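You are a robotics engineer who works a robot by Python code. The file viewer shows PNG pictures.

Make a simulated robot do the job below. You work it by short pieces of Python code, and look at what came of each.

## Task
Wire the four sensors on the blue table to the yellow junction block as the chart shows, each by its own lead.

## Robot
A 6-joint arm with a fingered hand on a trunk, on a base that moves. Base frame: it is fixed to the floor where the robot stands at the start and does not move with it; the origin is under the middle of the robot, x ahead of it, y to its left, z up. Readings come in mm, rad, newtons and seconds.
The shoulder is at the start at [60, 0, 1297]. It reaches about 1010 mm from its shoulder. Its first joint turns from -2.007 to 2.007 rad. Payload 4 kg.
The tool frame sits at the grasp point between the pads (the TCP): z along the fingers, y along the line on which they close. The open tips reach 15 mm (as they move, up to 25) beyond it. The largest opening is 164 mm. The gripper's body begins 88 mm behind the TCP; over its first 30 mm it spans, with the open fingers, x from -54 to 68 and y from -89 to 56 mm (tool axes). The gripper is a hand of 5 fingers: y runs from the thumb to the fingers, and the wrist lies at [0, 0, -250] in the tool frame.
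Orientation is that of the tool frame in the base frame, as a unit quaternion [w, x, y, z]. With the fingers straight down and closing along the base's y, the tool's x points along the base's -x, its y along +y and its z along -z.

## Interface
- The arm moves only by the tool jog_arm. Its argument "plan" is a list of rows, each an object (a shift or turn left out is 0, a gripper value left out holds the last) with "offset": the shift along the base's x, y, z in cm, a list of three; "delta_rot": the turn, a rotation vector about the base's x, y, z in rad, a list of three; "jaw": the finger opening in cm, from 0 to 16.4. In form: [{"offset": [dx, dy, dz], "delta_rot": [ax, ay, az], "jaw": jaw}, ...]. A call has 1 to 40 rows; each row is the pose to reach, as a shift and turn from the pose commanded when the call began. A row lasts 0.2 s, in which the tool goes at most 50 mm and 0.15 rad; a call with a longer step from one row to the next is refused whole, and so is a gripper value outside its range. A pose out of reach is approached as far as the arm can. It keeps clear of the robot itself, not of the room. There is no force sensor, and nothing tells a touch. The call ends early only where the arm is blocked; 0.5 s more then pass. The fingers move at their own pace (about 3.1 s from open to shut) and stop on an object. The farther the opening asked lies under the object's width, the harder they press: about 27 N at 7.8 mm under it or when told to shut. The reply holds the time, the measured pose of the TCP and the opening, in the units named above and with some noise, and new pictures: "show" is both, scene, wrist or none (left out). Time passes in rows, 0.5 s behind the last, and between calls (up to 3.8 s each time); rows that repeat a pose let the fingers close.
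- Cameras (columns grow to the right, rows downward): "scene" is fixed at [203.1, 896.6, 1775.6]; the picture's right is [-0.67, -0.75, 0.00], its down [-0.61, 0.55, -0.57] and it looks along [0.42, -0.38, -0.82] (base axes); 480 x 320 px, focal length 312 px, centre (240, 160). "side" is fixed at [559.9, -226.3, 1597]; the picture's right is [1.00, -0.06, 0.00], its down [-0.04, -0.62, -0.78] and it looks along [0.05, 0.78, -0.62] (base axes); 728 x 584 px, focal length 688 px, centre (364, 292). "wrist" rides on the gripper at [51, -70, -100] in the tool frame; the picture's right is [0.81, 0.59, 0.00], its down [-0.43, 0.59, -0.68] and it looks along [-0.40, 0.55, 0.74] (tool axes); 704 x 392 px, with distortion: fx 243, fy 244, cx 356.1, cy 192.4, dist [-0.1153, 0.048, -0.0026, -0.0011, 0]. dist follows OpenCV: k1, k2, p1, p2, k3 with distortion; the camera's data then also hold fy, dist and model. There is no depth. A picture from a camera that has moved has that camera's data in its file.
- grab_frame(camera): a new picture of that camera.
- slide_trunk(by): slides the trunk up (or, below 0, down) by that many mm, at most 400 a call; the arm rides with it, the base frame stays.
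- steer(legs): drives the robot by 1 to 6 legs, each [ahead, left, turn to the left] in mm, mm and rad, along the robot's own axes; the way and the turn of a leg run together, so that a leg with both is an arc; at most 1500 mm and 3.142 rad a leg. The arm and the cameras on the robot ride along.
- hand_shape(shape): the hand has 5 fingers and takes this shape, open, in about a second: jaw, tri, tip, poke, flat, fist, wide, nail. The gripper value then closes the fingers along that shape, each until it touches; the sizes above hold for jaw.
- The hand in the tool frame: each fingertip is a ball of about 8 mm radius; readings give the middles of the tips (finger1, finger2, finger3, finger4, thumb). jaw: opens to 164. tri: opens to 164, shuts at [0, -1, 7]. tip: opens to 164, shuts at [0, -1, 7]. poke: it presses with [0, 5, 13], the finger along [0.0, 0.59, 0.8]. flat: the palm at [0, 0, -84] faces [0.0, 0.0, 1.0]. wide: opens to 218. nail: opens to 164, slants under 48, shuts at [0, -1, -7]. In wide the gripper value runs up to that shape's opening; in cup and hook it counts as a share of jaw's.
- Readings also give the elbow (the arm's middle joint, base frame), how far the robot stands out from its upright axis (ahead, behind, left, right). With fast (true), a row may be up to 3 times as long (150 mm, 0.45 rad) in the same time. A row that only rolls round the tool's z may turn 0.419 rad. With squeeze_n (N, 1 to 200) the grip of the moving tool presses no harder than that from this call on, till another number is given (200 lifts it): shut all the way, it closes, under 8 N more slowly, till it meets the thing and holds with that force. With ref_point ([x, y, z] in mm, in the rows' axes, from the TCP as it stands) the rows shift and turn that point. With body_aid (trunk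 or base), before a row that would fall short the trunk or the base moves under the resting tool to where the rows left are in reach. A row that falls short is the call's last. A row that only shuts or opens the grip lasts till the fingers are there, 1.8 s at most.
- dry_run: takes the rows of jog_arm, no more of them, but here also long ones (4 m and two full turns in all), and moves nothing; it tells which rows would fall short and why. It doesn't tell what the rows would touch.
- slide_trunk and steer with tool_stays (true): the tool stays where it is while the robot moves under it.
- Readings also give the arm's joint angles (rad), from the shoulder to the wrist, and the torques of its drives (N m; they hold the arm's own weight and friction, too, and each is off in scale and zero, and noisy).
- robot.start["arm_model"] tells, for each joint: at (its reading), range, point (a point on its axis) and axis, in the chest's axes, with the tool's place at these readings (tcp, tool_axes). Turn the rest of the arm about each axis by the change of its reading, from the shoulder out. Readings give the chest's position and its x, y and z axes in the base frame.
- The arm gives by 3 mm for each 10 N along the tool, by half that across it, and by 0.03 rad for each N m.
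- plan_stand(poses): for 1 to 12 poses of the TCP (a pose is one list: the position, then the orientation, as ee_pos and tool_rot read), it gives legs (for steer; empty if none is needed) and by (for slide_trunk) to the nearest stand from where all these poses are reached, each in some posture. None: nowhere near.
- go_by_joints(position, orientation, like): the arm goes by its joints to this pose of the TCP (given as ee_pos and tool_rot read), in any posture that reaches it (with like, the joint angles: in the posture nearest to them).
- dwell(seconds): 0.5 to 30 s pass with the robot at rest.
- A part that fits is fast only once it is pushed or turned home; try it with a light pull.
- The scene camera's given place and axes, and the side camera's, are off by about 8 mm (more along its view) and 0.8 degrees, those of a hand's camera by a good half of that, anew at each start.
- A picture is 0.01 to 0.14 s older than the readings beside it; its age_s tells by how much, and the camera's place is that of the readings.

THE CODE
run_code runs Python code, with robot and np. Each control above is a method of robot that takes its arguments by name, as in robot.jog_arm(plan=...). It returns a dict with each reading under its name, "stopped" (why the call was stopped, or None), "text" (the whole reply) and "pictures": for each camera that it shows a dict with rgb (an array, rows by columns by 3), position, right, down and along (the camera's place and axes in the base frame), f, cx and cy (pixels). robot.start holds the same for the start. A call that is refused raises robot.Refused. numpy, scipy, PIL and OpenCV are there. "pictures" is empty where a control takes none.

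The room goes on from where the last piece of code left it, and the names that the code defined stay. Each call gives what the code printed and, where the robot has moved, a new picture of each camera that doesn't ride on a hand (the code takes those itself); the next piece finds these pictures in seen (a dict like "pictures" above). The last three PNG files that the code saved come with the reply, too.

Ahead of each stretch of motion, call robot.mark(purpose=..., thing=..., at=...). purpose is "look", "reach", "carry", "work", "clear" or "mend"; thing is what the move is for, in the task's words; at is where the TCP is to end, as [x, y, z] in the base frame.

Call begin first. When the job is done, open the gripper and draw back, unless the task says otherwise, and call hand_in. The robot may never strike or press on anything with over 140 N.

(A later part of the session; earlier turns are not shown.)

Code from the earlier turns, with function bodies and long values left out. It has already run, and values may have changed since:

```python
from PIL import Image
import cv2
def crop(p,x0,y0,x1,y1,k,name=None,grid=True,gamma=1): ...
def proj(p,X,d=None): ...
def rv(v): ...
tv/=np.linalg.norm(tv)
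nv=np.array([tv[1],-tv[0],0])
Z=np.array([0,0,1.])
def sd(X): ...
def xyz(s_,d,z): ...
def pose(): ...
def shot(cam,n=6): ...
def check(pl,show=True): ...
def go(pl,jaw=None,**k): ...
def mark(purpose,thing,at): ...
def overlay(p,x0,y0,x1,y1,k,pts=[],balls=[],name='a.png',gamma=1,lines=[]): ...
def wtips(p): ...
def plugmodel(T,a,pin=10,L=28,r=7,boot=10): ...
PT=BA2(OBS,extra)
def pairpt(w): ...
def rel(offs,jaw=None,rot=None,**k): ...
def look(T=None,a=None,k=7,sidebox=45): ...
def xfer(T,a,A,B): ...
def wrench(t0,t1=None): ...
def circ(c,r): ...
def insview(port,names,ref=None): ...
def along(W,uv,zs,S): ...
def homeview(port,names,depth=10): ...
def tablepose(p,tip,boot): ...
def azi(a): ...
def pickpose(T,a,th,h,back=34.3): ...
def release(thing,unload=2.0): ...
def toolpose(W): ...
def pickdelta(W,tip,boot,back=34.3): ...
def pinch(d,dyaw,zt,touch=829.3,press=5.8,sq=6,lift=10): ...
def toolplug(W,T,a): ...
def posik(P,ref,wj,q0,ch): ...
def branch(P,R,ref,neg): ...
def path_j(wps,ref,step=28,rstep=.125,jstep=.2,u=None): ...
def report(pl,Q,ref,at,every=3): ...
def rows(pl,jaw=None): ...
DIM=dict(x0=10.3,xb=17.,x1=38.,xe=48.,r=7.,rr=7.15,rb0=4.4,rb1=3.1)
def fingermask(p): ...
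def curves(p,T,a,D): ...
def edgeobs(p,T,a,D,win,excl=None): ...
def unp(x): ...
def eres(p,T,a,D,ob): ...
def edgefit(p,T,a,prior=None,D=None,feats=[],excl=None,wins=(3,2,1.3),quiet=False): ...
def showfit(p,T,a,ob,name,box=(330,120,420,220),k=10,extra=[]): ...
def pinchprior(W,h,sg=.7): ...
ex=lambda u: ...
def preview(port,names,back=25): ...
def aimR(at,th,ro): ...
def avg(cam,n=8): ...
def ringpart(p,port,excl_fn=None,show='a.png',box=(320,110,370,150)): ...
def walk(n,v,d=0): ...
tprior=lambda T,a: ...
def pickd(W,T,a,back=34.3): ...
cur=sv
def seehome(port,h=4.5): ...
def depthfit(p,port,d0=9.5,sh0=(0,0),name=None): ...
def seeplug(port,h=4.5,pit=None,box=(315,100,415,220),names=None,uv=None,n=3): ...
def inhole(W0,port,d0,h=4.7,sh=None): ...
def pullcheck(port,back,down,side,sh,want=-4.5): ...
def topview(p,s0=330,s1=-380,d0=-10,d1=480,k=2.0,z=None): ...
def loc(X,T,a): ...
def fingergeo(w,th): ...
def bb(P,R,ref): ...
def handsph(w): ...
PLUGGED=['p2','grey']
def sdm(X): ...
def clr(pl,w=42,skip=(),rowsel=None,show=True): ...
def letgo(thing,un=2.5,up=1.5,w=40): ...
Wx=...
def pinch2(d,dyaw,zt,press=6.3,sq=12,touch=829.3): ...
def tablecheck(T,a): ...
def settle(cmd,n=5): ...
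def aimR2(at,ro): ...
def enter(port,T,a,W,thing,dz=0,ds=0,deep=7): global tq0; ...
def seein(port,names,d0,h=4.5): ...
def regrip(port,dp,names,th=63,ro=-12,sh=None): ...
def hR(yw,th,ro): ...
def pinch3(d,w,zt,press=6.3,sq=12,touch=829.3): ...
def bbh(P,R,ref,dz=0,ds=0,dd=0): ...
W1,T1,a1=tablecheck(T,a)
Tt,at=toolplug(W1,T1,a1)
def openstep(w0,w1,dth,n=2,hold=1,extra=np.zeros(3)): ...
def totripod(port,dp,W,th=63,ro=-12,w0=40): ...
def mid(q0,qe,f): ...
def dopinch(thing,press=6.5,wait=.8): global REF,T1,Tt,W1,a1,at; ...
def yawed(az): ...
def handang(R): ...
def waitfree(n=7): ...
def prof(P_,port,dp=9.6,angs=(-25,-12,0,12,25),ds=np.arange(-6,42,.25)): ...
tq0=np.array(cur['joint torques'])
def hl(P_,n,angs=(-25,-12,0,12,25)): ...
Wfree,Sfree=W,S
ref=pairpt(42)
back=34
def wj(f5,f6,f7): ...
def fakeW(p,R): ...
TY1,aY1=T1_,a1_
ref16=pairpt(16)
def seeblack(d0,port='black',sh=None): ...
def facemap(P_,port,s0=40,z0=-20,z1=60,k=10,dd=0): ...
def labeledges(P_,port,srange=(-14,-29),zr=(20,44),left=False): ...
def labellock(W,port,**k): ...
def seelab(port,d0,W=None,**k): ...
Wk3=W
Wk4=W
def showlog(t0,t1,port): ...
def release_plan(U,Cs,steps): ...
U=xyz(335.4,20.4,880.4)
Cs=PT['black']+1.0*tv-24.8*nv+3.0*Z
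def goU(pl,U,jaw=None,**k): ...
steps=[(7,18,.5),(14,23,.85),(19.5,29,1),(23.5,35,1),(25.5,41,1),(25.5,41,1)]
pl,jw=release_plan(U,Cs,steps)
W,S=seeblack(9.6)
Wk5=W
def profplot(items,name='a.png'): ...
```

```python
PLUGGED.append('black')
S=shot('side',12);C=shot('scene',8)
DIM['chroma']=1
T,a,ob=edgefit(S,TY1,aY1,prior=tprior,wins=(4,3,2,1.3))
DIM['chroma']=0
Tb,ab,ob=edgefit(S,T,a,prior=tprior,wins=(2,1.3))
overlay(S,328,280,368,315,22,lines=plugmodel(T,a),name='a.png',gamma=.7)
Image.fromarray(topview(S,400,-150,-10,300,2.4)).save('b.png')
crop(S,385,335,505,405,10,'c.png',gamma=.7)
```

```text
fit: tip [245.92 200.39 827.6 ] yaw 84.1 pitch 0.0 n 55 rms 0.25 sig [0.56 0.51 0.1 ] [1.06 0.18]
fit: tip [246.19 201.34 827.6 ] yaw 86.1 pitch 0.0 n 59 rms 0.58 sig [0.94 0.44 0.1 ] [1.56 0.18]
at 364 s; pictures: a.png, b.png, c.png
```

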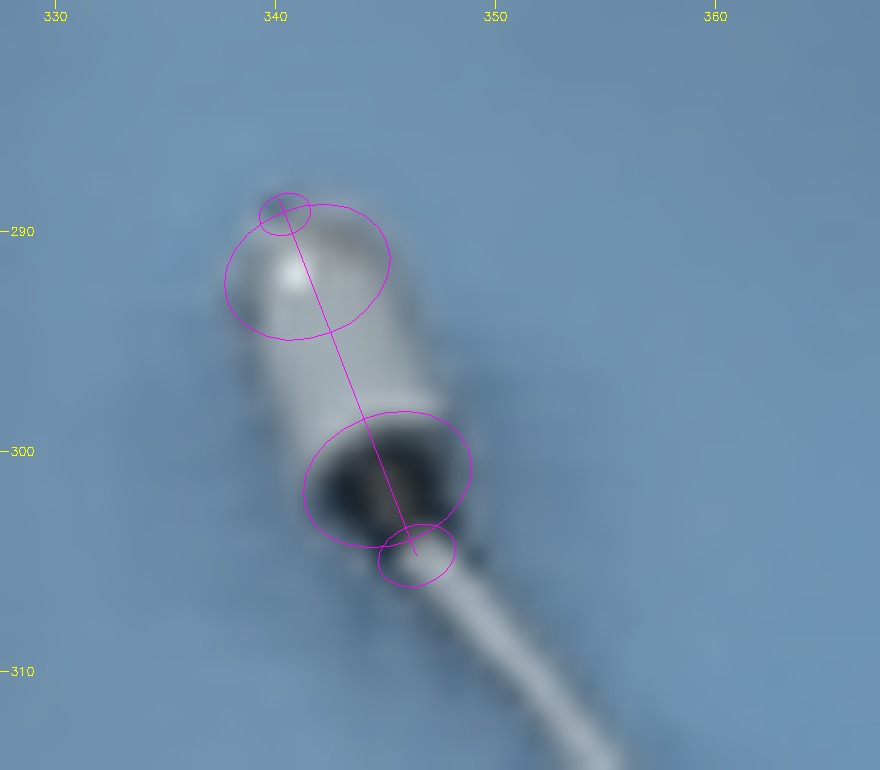

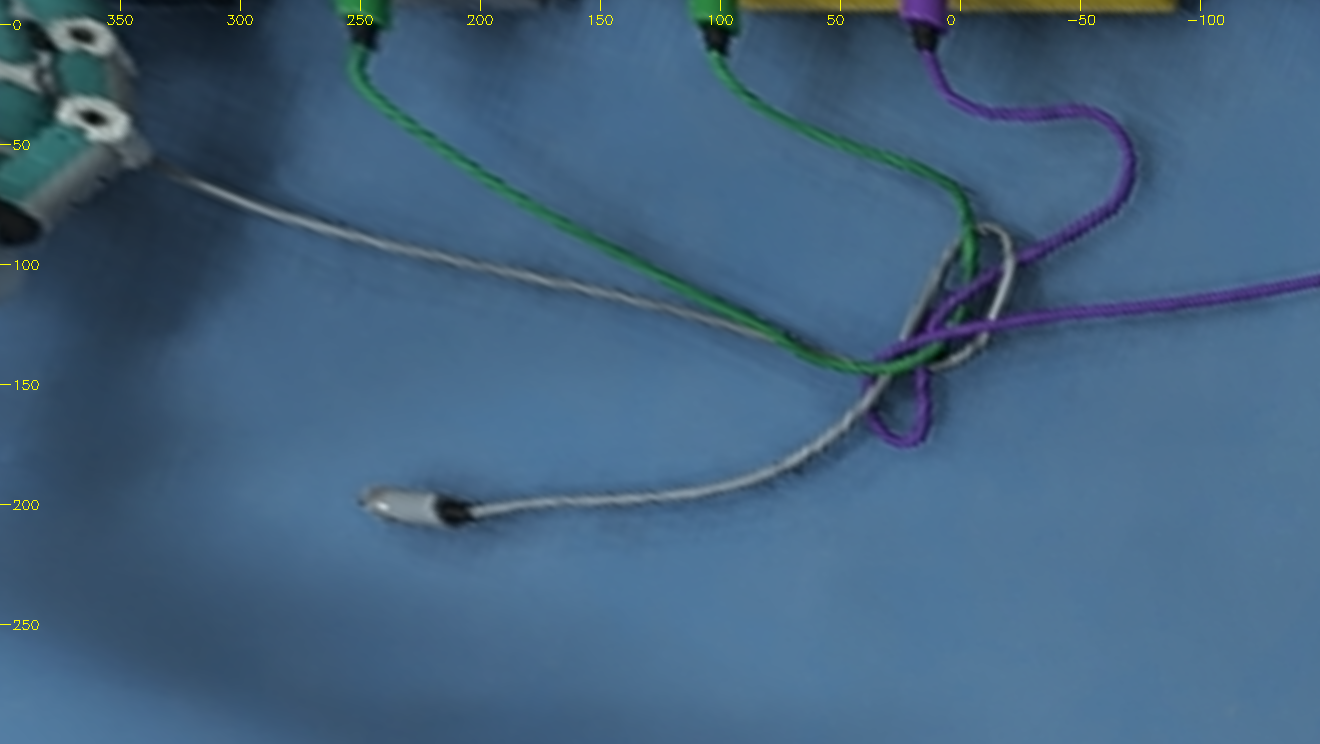

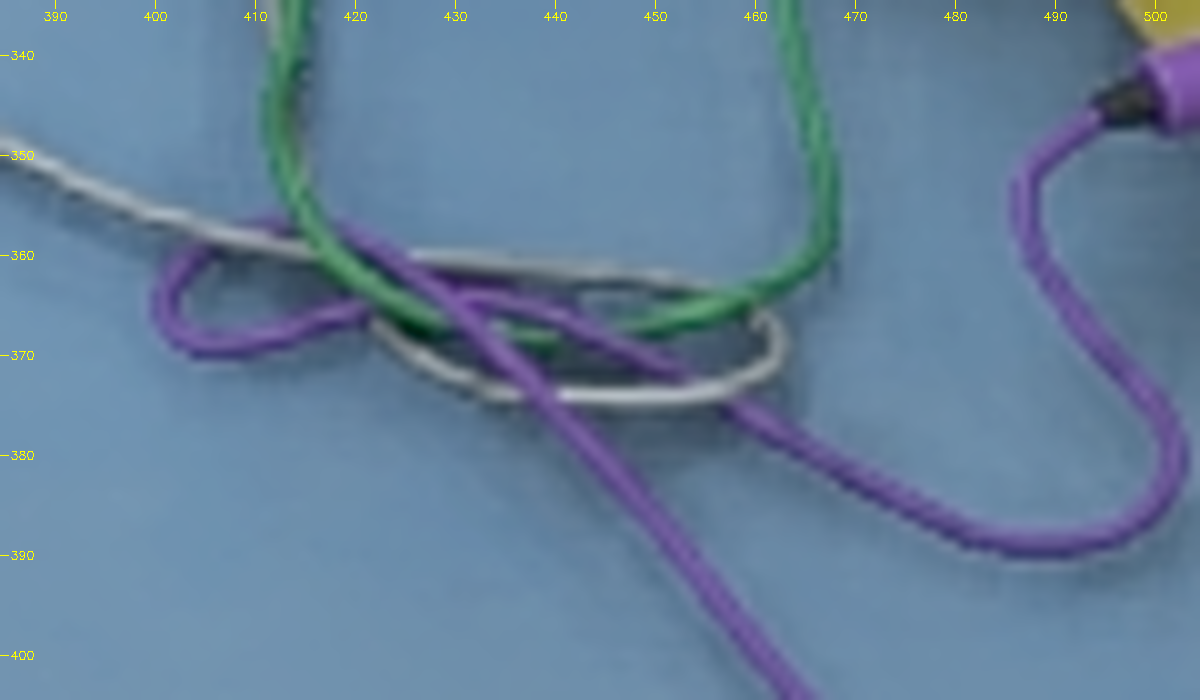

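```python
T=(T*2+Tb)/3;a=(a*2+ab)/3;a[2]=0;a/=np.linalg.norm(a)
P,R1=pickpose(T,a,49.5,13,back);qe=branch(P,R1,ref,False);q0=np.array(cur['joint angles']);print(np.degrees(qe).round())
e,R0=pose();C0=e+R0@ref
wps=[(C0-8*nv+10*Z+3*tv,q0[4:]),(C0-24*nv+32*Z+3*tv,wj(.02,.04,.02)),(xyz(290,125,915),wj(.35,.38,.35)),(xyz(232,190,895),wj(.85,.85,.85)),(P+17*Z-3*a,wj(1,1,1)),(P,qe[4:])]
pl,Q=path_j(wps,ref,step=26)
report(pl,Q,ref,np.array([0,-np.cos(.864),np.sin(.864)]),3);clr(pl,42)
```

```text
[-19.  45.   0. 111.  92.  44.  33.]
0 [332.  24. 872.] az 8.0 pitch 24.0 wrist [367. 265. 957.] q [-51.  71.  68.  74. -58. 119.]
3 [326.  68. 907.] az 18.0 pitch 12.0 wrist [ 333.  291. 1036.] q [-50.  55.  85.  76. -45. 111.]
6 [301. 111. 914.] az 31.0 pitch -3.0 wrist [ 275.  294. 1094.] q [-47.  43.  98.  79. -27.  96.]
9 [274. 147. 913.] az 49.0 pitch -13.0 wrist [ 207.  277. 1125.] q [-40.  36. 106.  83.  -6.  77.]
12 [247. 178. 903.] az 70.0 pitch -12.0 wrist [ 127.  251. 1119.] q [-31.  34. 111.  87.  18.  56.]
15 [208. 203. 869.] az 84.0 pitch -0.0 wrist [  30.  226. 1054.] q [-20.  40. 113.  92.  43.  34.]
17 [210. 204. 842.] az 85.0 pitch -0.0 wrist [  30.  220. 1027.] q [-19.  45. 111.  92.  44.  33.]
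rows 18 margin 23.2
tips min d [28. 24. 23. 18. 10.] min z [899. 843. 842. 891. 882.]
clear: {'table': (12.5, 17, 'f2'), 'black': (3.7, 0, 'th'), 'plug_black': (2.3, 0, 'f3')}
at 364 s; pictures: none, as the robot has not moved
```

```python
mark('reach','grey lead plug for port 3',pl[-1][0])
go(pl,42,squeeze_n=12)
W,S=look(T,a);T0,a0=T,a
T,a,ob=edgefit(W,T0,a0,prior=tprior,wins=(3,2,1.3));showfit(W,T,a,ob,'a.png',box=(340,130,420,220),k=11)
d,dyaw,zt=pickd(W,T,a,back)
S=shot('side',12);ims=[]
for n in ['black','grey','p2','p6']:
    H=PT[n]+9.6*nv;u,v=proj(S,H-20*nv).astype(int)
    ims.append(np.vstack([overlay(S,u-12,v-8,u+12,v+8,16,lines=plugmodel(H,nv)+[circ(H-18.2*nv,6.8),circ(PT[n],9)],name=None,gamma=.6),crop(S,u-12,v-8,u+12,v+8,16,gamma=.6)]))
Image.fromarray(np.hstack(ims)).save('b.png')
```

```text
t 367.9 stopped None tcp [588.7 734.2 863.9] sd [221.2  204.22 863.9 ] w 41.7 q [-20.  44.   0. 112.  93.  43.  32.] 
 tips [[113.2, -35.9, -11.5], [16.8, 22.6, 6.2], [-16.4, 22.7, 7.1], [-106.2, -34.0, -4.8], [-0.5, -29.2, 7.3]] 
 torq [-0.88, -22.78, 0.81, -6.69, 0.29, 0.64, -0.04]
 miss [-1.48  0.99 -0.46] [ 0.05 -0.2  -0.33]
fit: tip [247.29 199.14 827.65] yaw 80.9 pitch -0.0 n 42 rms 0.43 sig [0.32 0.11 0.12] [0.65 0.18]
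shift along -0.7 left 0.1 yaw -3.6 pair z 841.9 842.0
at 368 s; pictures: scene, side, a.png, b.png
```

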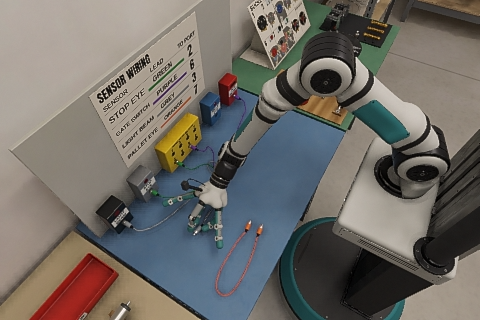

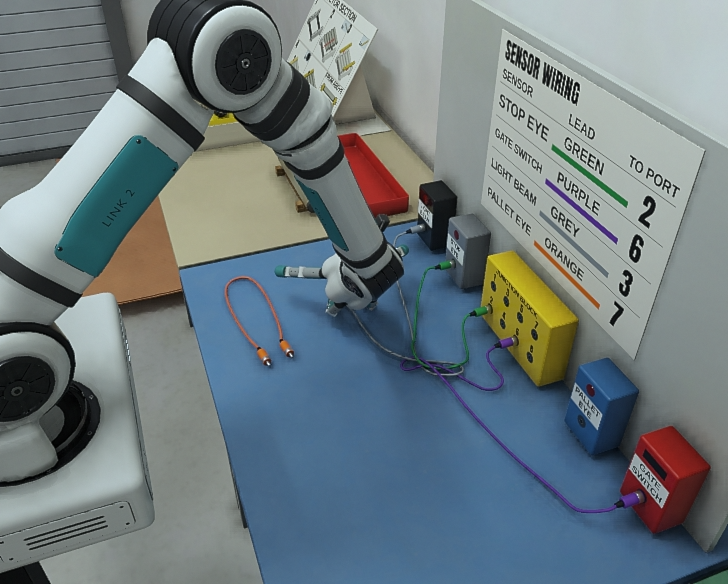

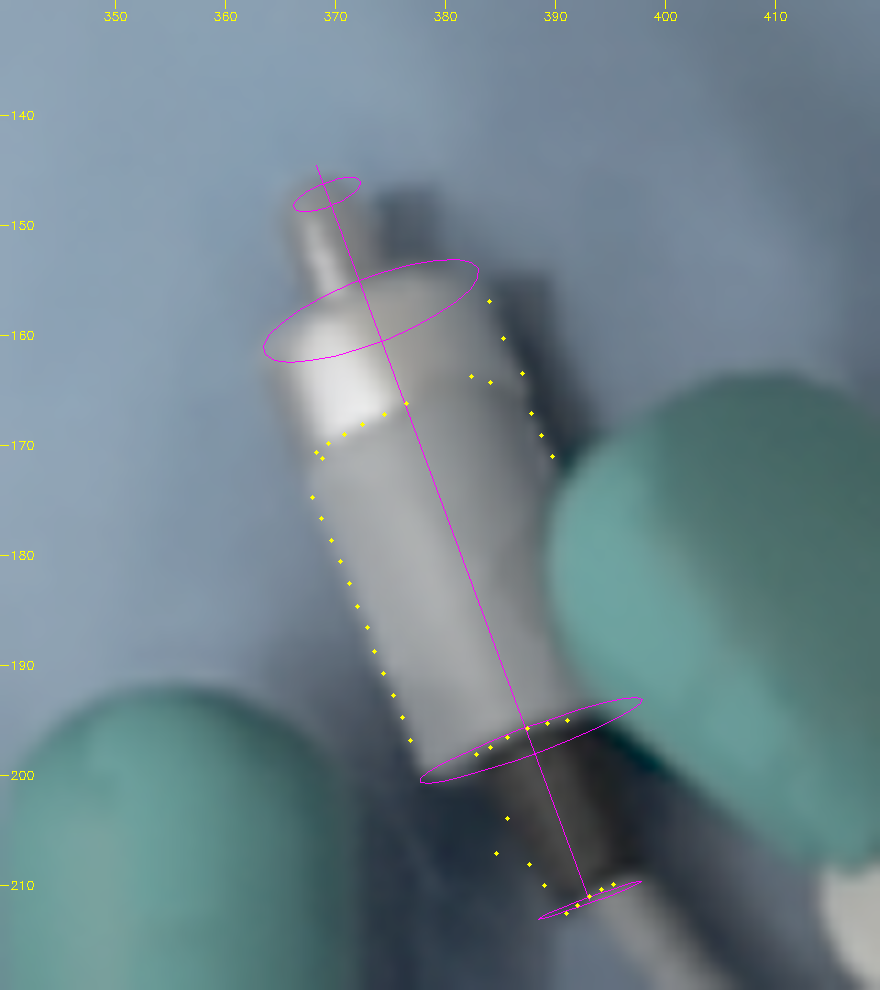

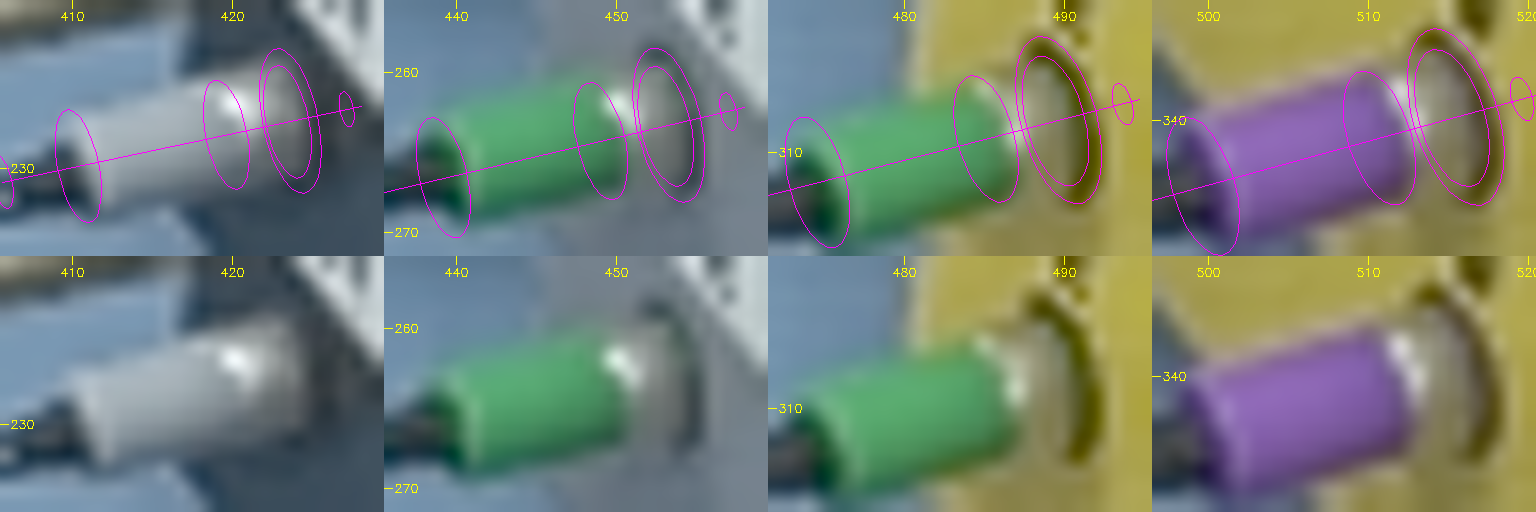

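```python
d=d-.2*np.cross(Z,a);dyaw=np.radians(-2.6);a=rv(Z*np.radians(1.))@a
dopinch('grey lead plug for port 3',press=6.8)
```

```text
t 370.9 stopped None tcp [590.4 733.8 846.1] sd [220.32 202.71 846.1 ] w 17.4 q [-20.  46.   0. 112.  98.  43.  29.] 
 tips [[99.2, -31.7, -0.6], [12.4, 7.4, 3.6], [-11.9, 6.5, 3.8], [-96.9, -32.1, 2.4], [-0.1, -6.0, 1.0]] 
 torq [-0.97, -23.11, 0.79, -6.33, 0.31, 0.83, -0.08]
t 371.5 stopped None tcp [590.4 733.8 846.1] sd [220.32 202.71 846.1 ] w 16.4 q [-20.  46.   0. 112.  98.  43.  29.] 
 tips [[112.0, -36.9, -10.9], [12.6, 13.6, 8.6], [-13.3, 13.1, 8.3], [-112.0, -35.8, -9.4], [0.2, -16.5, 6.4]] 
 torq [-0.94, -23.22, 0.8, -5.98, 0.35, 0.78, -0.08]
pair [218.1  203.39 830.47]
[(370.9, 17.4, [12.4, 7.4, 3.6], [-11.9, 6.5, 3.8], -96.9), (371.5, 16.4, [12.6, 13.6, 8.6], [-13.3, 13.1, 8.3], -112.0), (372.4, 16.4, [12.3, 14.8, 7.8], [-11.6, 14.2, 8.1], -113.1)]
fit: tip [250.49 197.96 827.66] yaw 82.6 pitch -0.0 n 44 rms 0.37 sig [0.21 0.09 0.12] [0.35 0.18]
tip in tool [-0.27 -5.89 35.07] theta 49.4 yaw -0.6 pinch behind tip 33.9 pair above axis 2.2 lat 0.3
pic-reading [ 0.76  0.22 -0.37]
tip in tool [-0.27 -5.89 35.07] theta 49.4 yaw -0.6 pinch behind tip 33.9 pair above axis 2.2 lat 0.3
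at 372 s; pictures: scene, side, a.png, b.png
```

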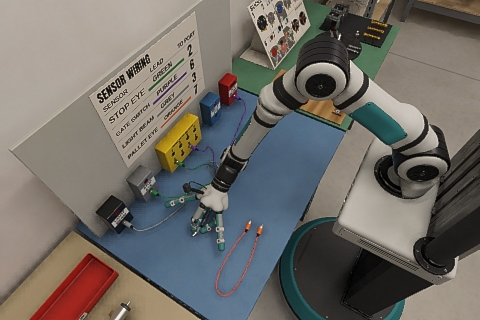

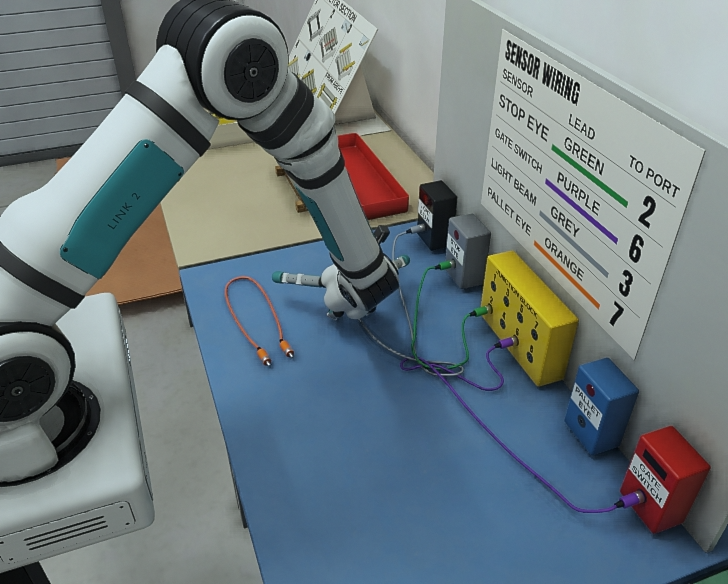

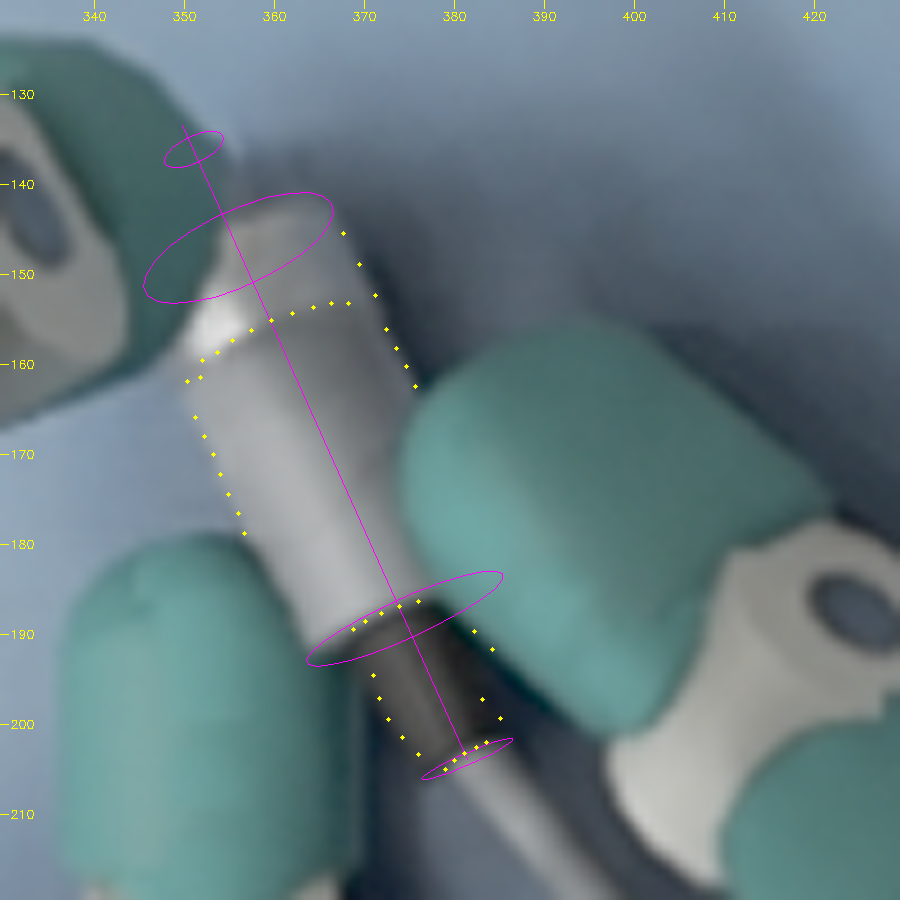

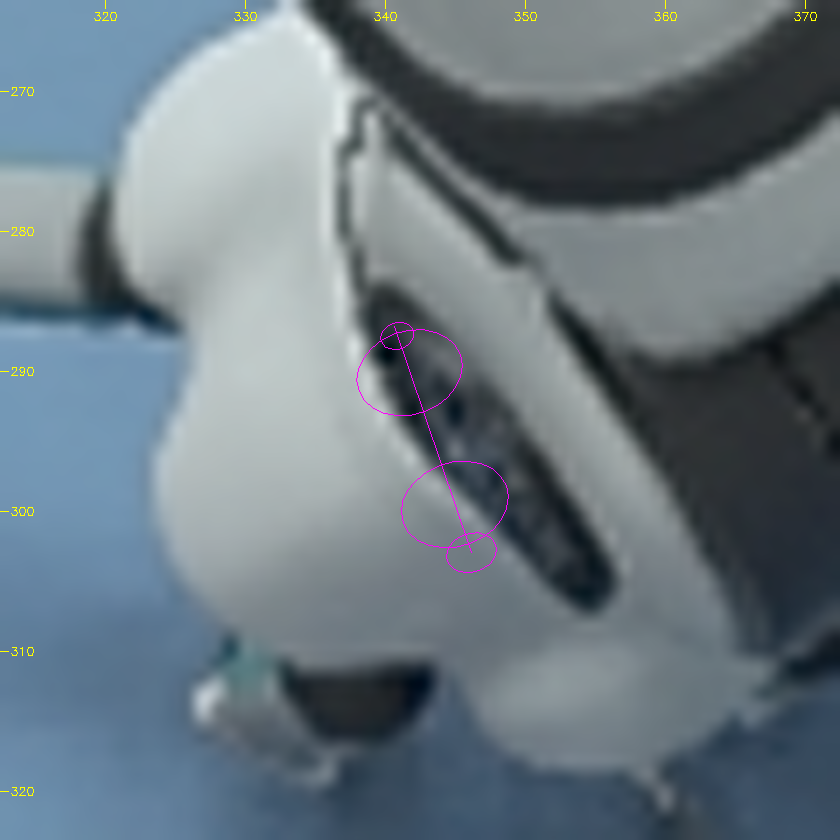

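```python
ro=-10;Tt=np.array([-.5,-6.3,34.6]);Rg=aimR2(at,ro);pg=PT['p3']-16.5*nv+.8*Z-Rg@Tt;Pg=pg+Rg@ref16
qe=branch(Pg,Rg,ref16,True);q0=np.array(cur['joint angles']);print(np.degrees(qe).round(),sd(Pg))
e,R0=pose();C0=e+R0@ref16
wps=[(C0+10*Z+4*a1,q0[4:]),(C0+32*Z+10*a1,wj(.03,.04,.03)),(xyz(185,175,897),wj(.3,.3,.3)),(xyz(105,135,918),wj(.65,.66,.65)),(xyz(38,92,920),wj(.95,.95,.95)),(Pg-14*nv+1*Z,qe[4:]),(Pg,qe[4:])]
pl,Q=path_j(wps,ref16,step=22,rstep=.11)
report(pl,Q,ref16,at,2);clr(pl,16)
K=xyz(30,143,830)
print([round(np.linalg.norm(p+R@(Tt-60*at)-K)+12) for p,R in [pose()]+pl])
clr([(PT['p3']+9.8*nv-Rg@Tt,Rg)],16)
```

```text
[-23.  35.   0. 114.  59. -28. 133.] [ 21.81  48.22 915.16]
0 [219. 203. 838.] az 83.0 pitch 0.0 wrist [  34.  229. 1014.] q [-20.  46. 112.  98.  42.  29.]
2 [224. 200. 874.] az 81.0 pitch -3.0 wrist [  52.  236. 1061.] q [-23.  39. 114.  95.  37.  36.]
4 [200. 184. 891.] az 70.0 pitch -10.0 wrist [  58.  240. 1097.] q [-24.  34. 115.  89.  27.  52.]
6 [173. 168. 902.] az 58.0 pitch -15.0 wrist [  62.  247. 1120.] q [-24.  30. 117.  84.  17.  66.]
8 [142. 154. 912.] az 46.0 pitch -17.0 wrist [  64.  257. 1134.] q [-25.  28. 118.  79.   7.  80.]
10 [111. 138. 918.] az 33.0 pitch -16.0 wrist [  65.  264. 1136.] q [-26.  27. 120.  74.  -2.  94.]
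12 [ 80. 123. 919.] az 21.0 pitch -13.0 wrist [  64.  271. 1129.] q [-26.  27. 121.  68. -12. 108.]
14 [ 50. 105. 920.] az 9.0 pitch -7.0 wrist [  61.  273. 1114.] q [-26.  29. 121.  63. -21. 122.]
16 [ 25.  70. 917.] az 1.0 pitch -1.0 wrist [  55.  253. 1095.] q [-24.  33. 118.  59. -28. 132.]
18 [ 22.  48. 915.] az -0.0 pitch 0.0 wrist [  54.  235. 1089.] q [-23.  35. 114.  59. -28. 133.]
18 [ 22.  48. 915.] az -0.0 pitch 0.0 wrist [  54.  235. 1089.] q [-23.  35. 114.  59. -28. 133.]
rows 19 margin 25.9
tips min d [30. 49. 48. 29. 29.] min z [888. 835. 836. 886. 860.]
clear: {'table': (7.7, 0, 'f3'), 'block': (22.7, 18, 'th')}
[185, 187, 193, 196, 188, 178, 168, 159, 151, 142, 134, 126, 118, 112, 107, 104, 104, 108, 116, 119]
clear: {'block': (-3.6, 0, 'th'), 'grey': (17.6, 0, 'f4')}
at 372 s; pictures: none, as the robot has not moved
```

```python
mark('carry','grey lead plug to port 3',pl[-1][0])
go(pl)
W,S,T,a,T0,a0=seeplug('p3',h=3.2,names=['p3','p1','p5','p7','p8'],n=6)
Wpre=W
```

```text
t 376.9 stopped None tcp [798.  592.4 927.2] sd [ 24.54  45.36 927.2 ] w 16.0 q [-23.  36.   0. 114.  59. -28. 133.] 
 tips [[112.0, -36.9, -10.9], [11.0, 14.4, 6.5], [-11.4, 12.8, 6.5], [-113.1, -36.8, -11.8], [-0.7, -16.3, 7.0]] 
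 torq [-1.19, -22.54, 0.71, -7.69, -0.44, -1.02, -0.04]
 miss [-0.69  0.13 -1.81] [-0.27  0.03 -0.21]
p3 [338.82 113.83] 8.94 0.07 | p1 [281.51 148.08] 9.11 0.63 | p5 [399.12  79.33] 9.05 0.05 | p7 [465.18  42.51] 9.12 0.06 | p8 [457.54  83.86] 9.03 0.07 | 
relock [-0.41  0.24 -0.4   0.48 -0.15  1.99] 0.12451605162010537
pred [-1.01 14.73 -1.43] yaw -0.1 pitch -0.1
fit: tip [ 19.22  13.06 910.52] yaw -1.8 pitch -0.0 n 35 rms 0.45 sig [0.24 0.3  0.79] [0.44 0.21]
[-2.1 15.2 -0.2]
tip in tool [ 1.02 -6.37 34.06] theta 49.6 yaw 1.1 pinch behind tip 34.0 pair above axis 2.6 lat -0.6
at 377 s; pictures: scene, side, a.png, b.png, c.png
```

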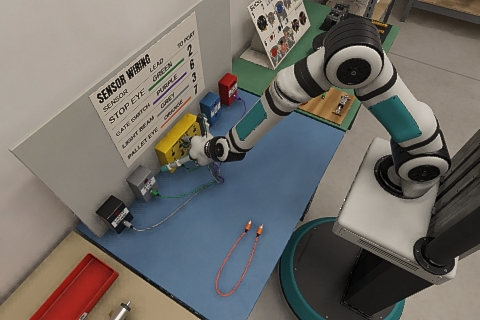

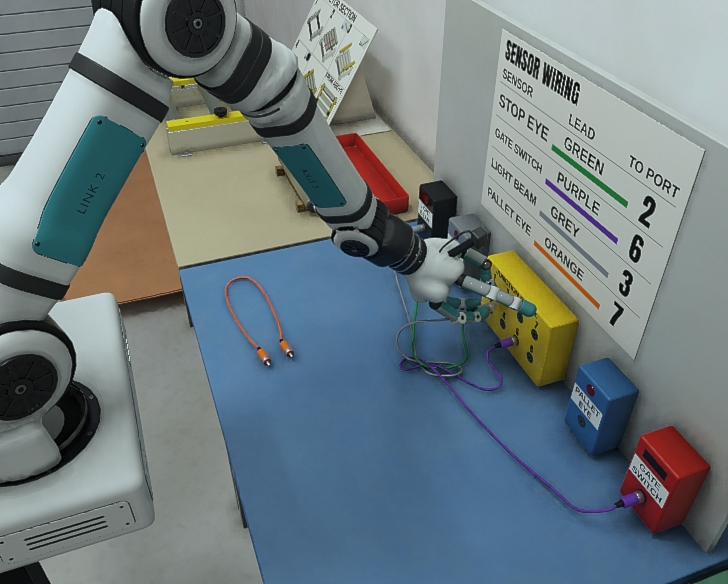

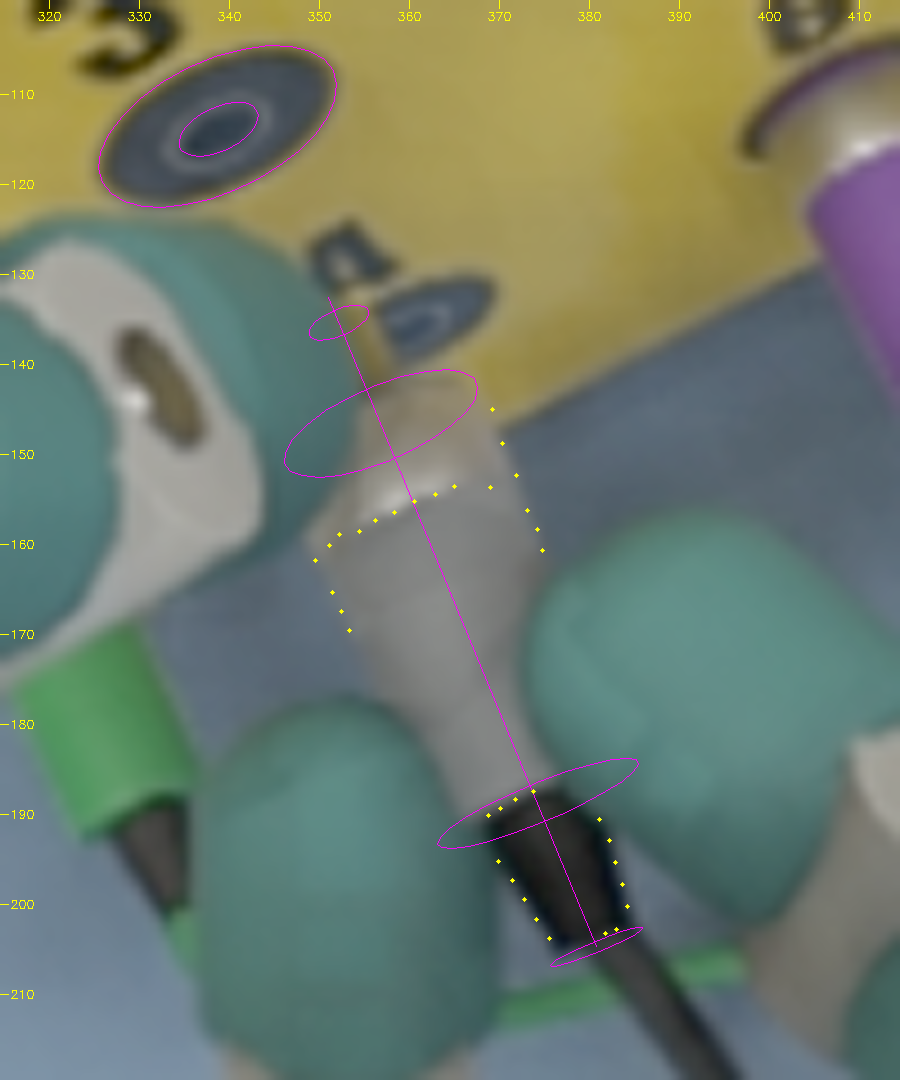

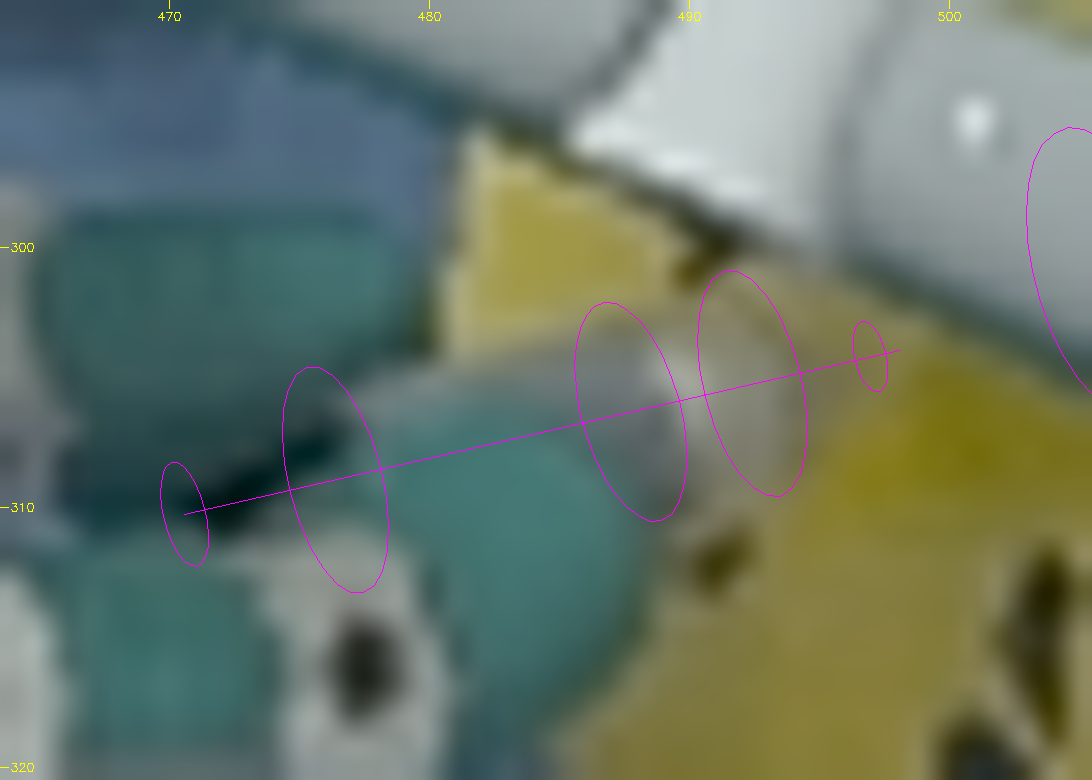

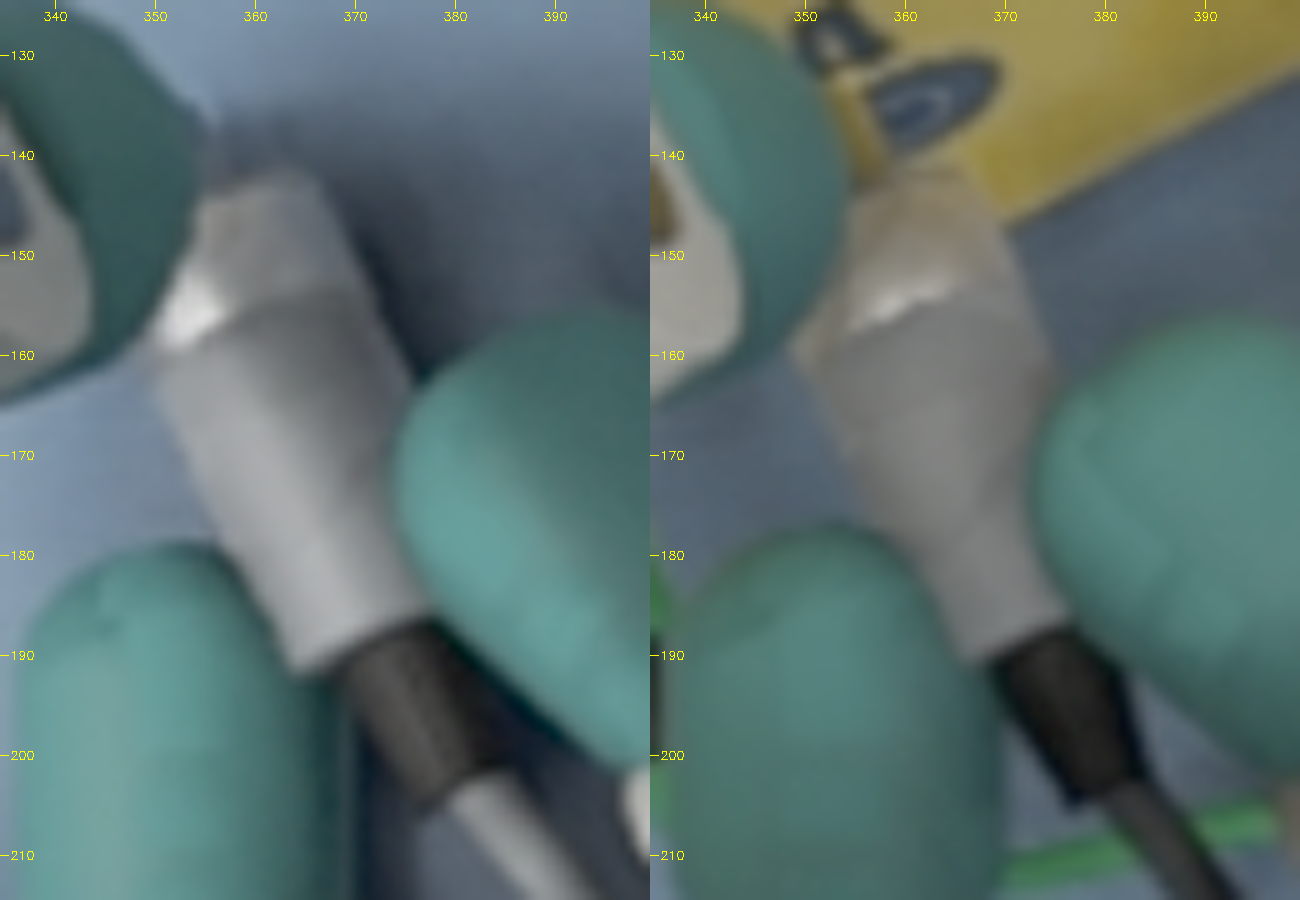

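```python
cc_=np.array(W['position']);v_=(T-cc_)/abs((T-cc_)[2]);T=T+1.2*v_;print(sd(T)-sd(PT['p3']))
U0=pose()[0].copy()
enter('p3',T,a,W,'grey lead plug into port 3',dz=.2)
W,S,dp=seein('p3',['p5','p7','p8'],4.5)
print([ (sd(x)-sd(PT['p3'])).round(1) for x in wtips(W)])
```

```text
[-1.89 14.69 -1.4 ]
t 378.6 stopped None tcp [816.9 598.6 928.3] sd [ 24.96  25.47 928.3 ] w 16.3 q [-21.  37.   0. 111.  59. -26. 130.] 
 tips [[112.0, -36.9, -10.9], [11.0, 14.4, 6.5], [-11.4, 12.8, 6.5], [-113.1, -36.8, -11.8], [-0.7, -16.3, 7.0]] 
 torq [-0.5, -23.6, 0.92, -11.07, -0.63, -1.22, -0.11]
force by hand: push 6.7 left 0.9 up -1.9
pair [ 1.17 31.54  3.24]
p5 [417.1  106.29] 9.1 0.09 | p7 [486.51  71.93] 9.15 0.05 | p8 [472.95 106.74] 8.96 0.15 | 
relock [ 0.25 -0.29 -1.86  0.08  0.36  0.46] 0.024104129971419756
p3 depth 4.02 shift [-0.14  0.1 ] n 13 13 rms 0.14
pair by picture [ 0.82 30.09  3.35]
[array([-100. ,   10.1,   72.1]), array([-10. ,  31.9,   4.6]), array([12.3, 31.2,  1.8]), array([121.5,  14.4,  32.4]), array([ 6. , 11.7, 25.1])]
at 379 s; pictures: scene, side, a.png, b.png
```

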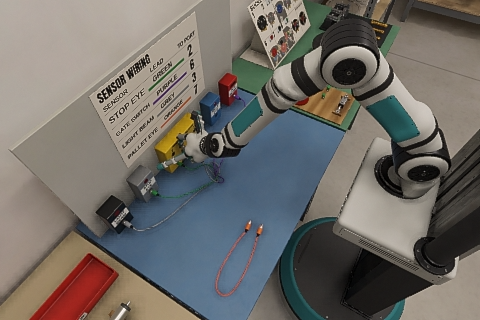

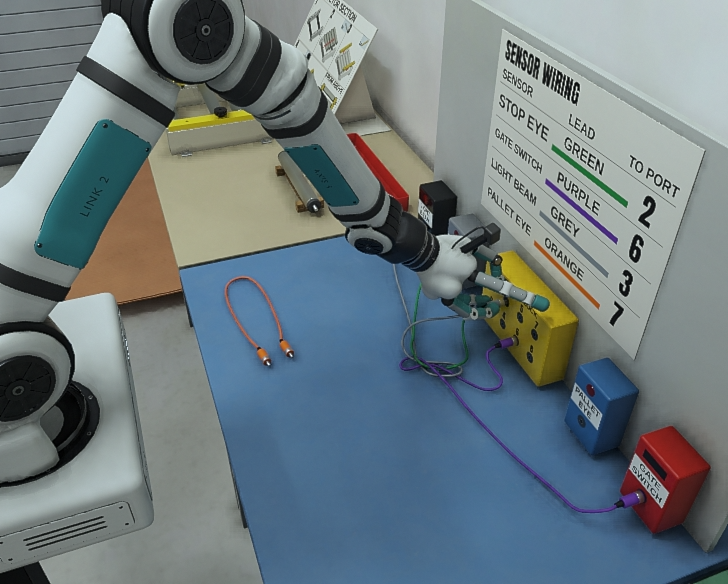

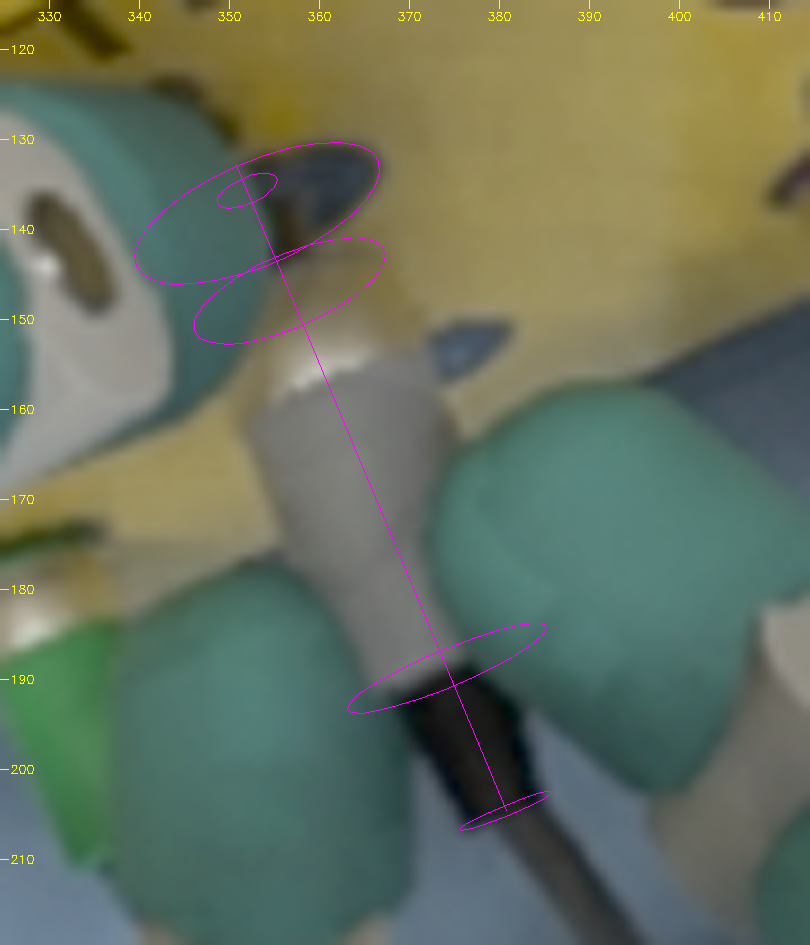

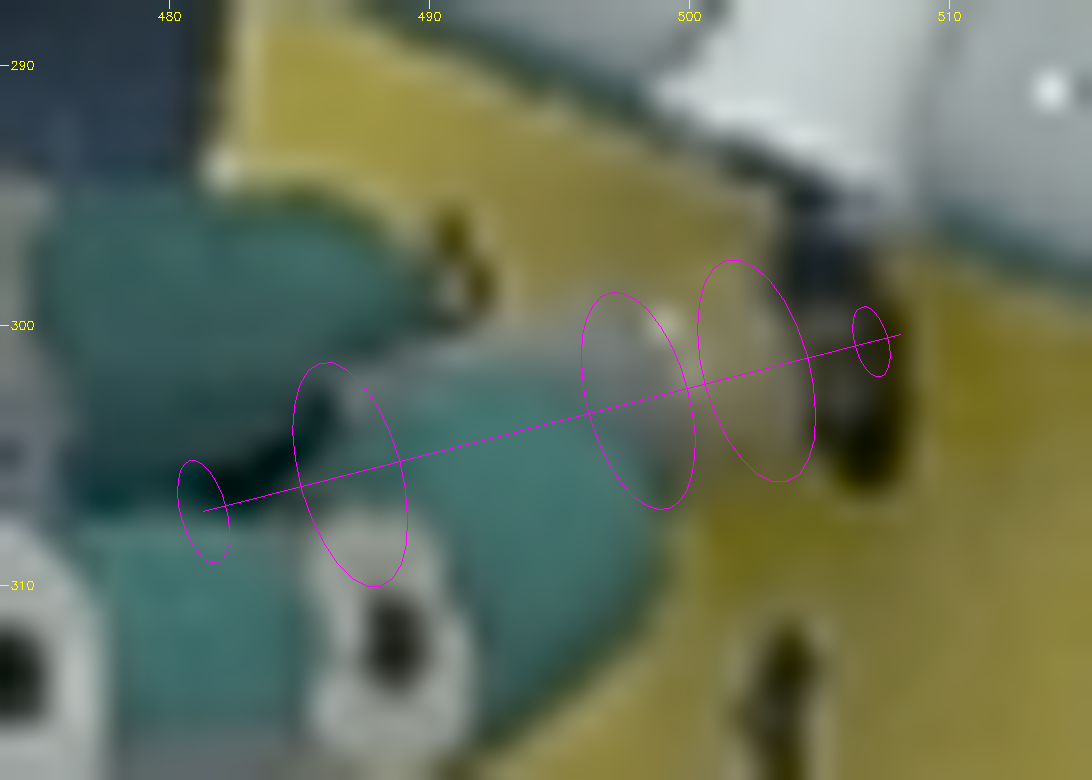

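```python
U=U0+.93*tv+21.7*nv+2.5*Z
def relU(offs,**k):
    global U
    U=U+offs[-1];r=rel(offs,**k);print('command-reading',(sd(U)-sd(pose()[0])).round(1));return r
relU([2.5*nv+.3*Z,5.5*nv+.7*Z,8*nv+1*Z,10*nv+1.1*Z]);wrench(tq0)
W,S,dp=seein('p3',['p5','p7'],9.)
print([ (sd(x)-sd(PT['p3'])).round(1) for x in wtips(W)]);Wp1=W
```

```text
t 379.9 stopped None tcp [824.8 600.4 930. ] sd [ 24.38  17.39 930.  ] w 16.1 q [-21.  37.   0. 110.  61. -25. 128.] 
 tips [[112.0, -36.9, -10.9], [10.6, 15.1, 7.2], [-11.8, 13.2, 6.7], [-113.1, -36.8, -11.8], [-0.5, -13.0, 4.5]] 
 torq [0.53, -25.43, 0.77, -14.03, -1.17, -1.98, -0.05]
command-reading [ 1.1 -3.7  0.8]
force by hand: push 14.0 left 1.2 up -2.0
p5 [421.57 121.36] 6.8 0.35 | p7 [491.86  83.48] 9.04 0.06 | 
p3 depth 9.71 shift [-0.96 -2.01] n 13 8 rms 0.14
relock [-1.12 -0.33 -0.43 -0.26  0.73  0.13] 0.0038706281495706207
pair by picture [ 0.99 23.77  5.88]
[array([-100.6,    1.4,   73.7]), array([-10.3,  23.8,   5.3]), array([12. , 23.4,  3.1]), array([120.9,   6.4,  33.9]), array([ 5. ,  7.6, 25.9])]
at 380 s; pictures: scene, side, a.png, b.png
```

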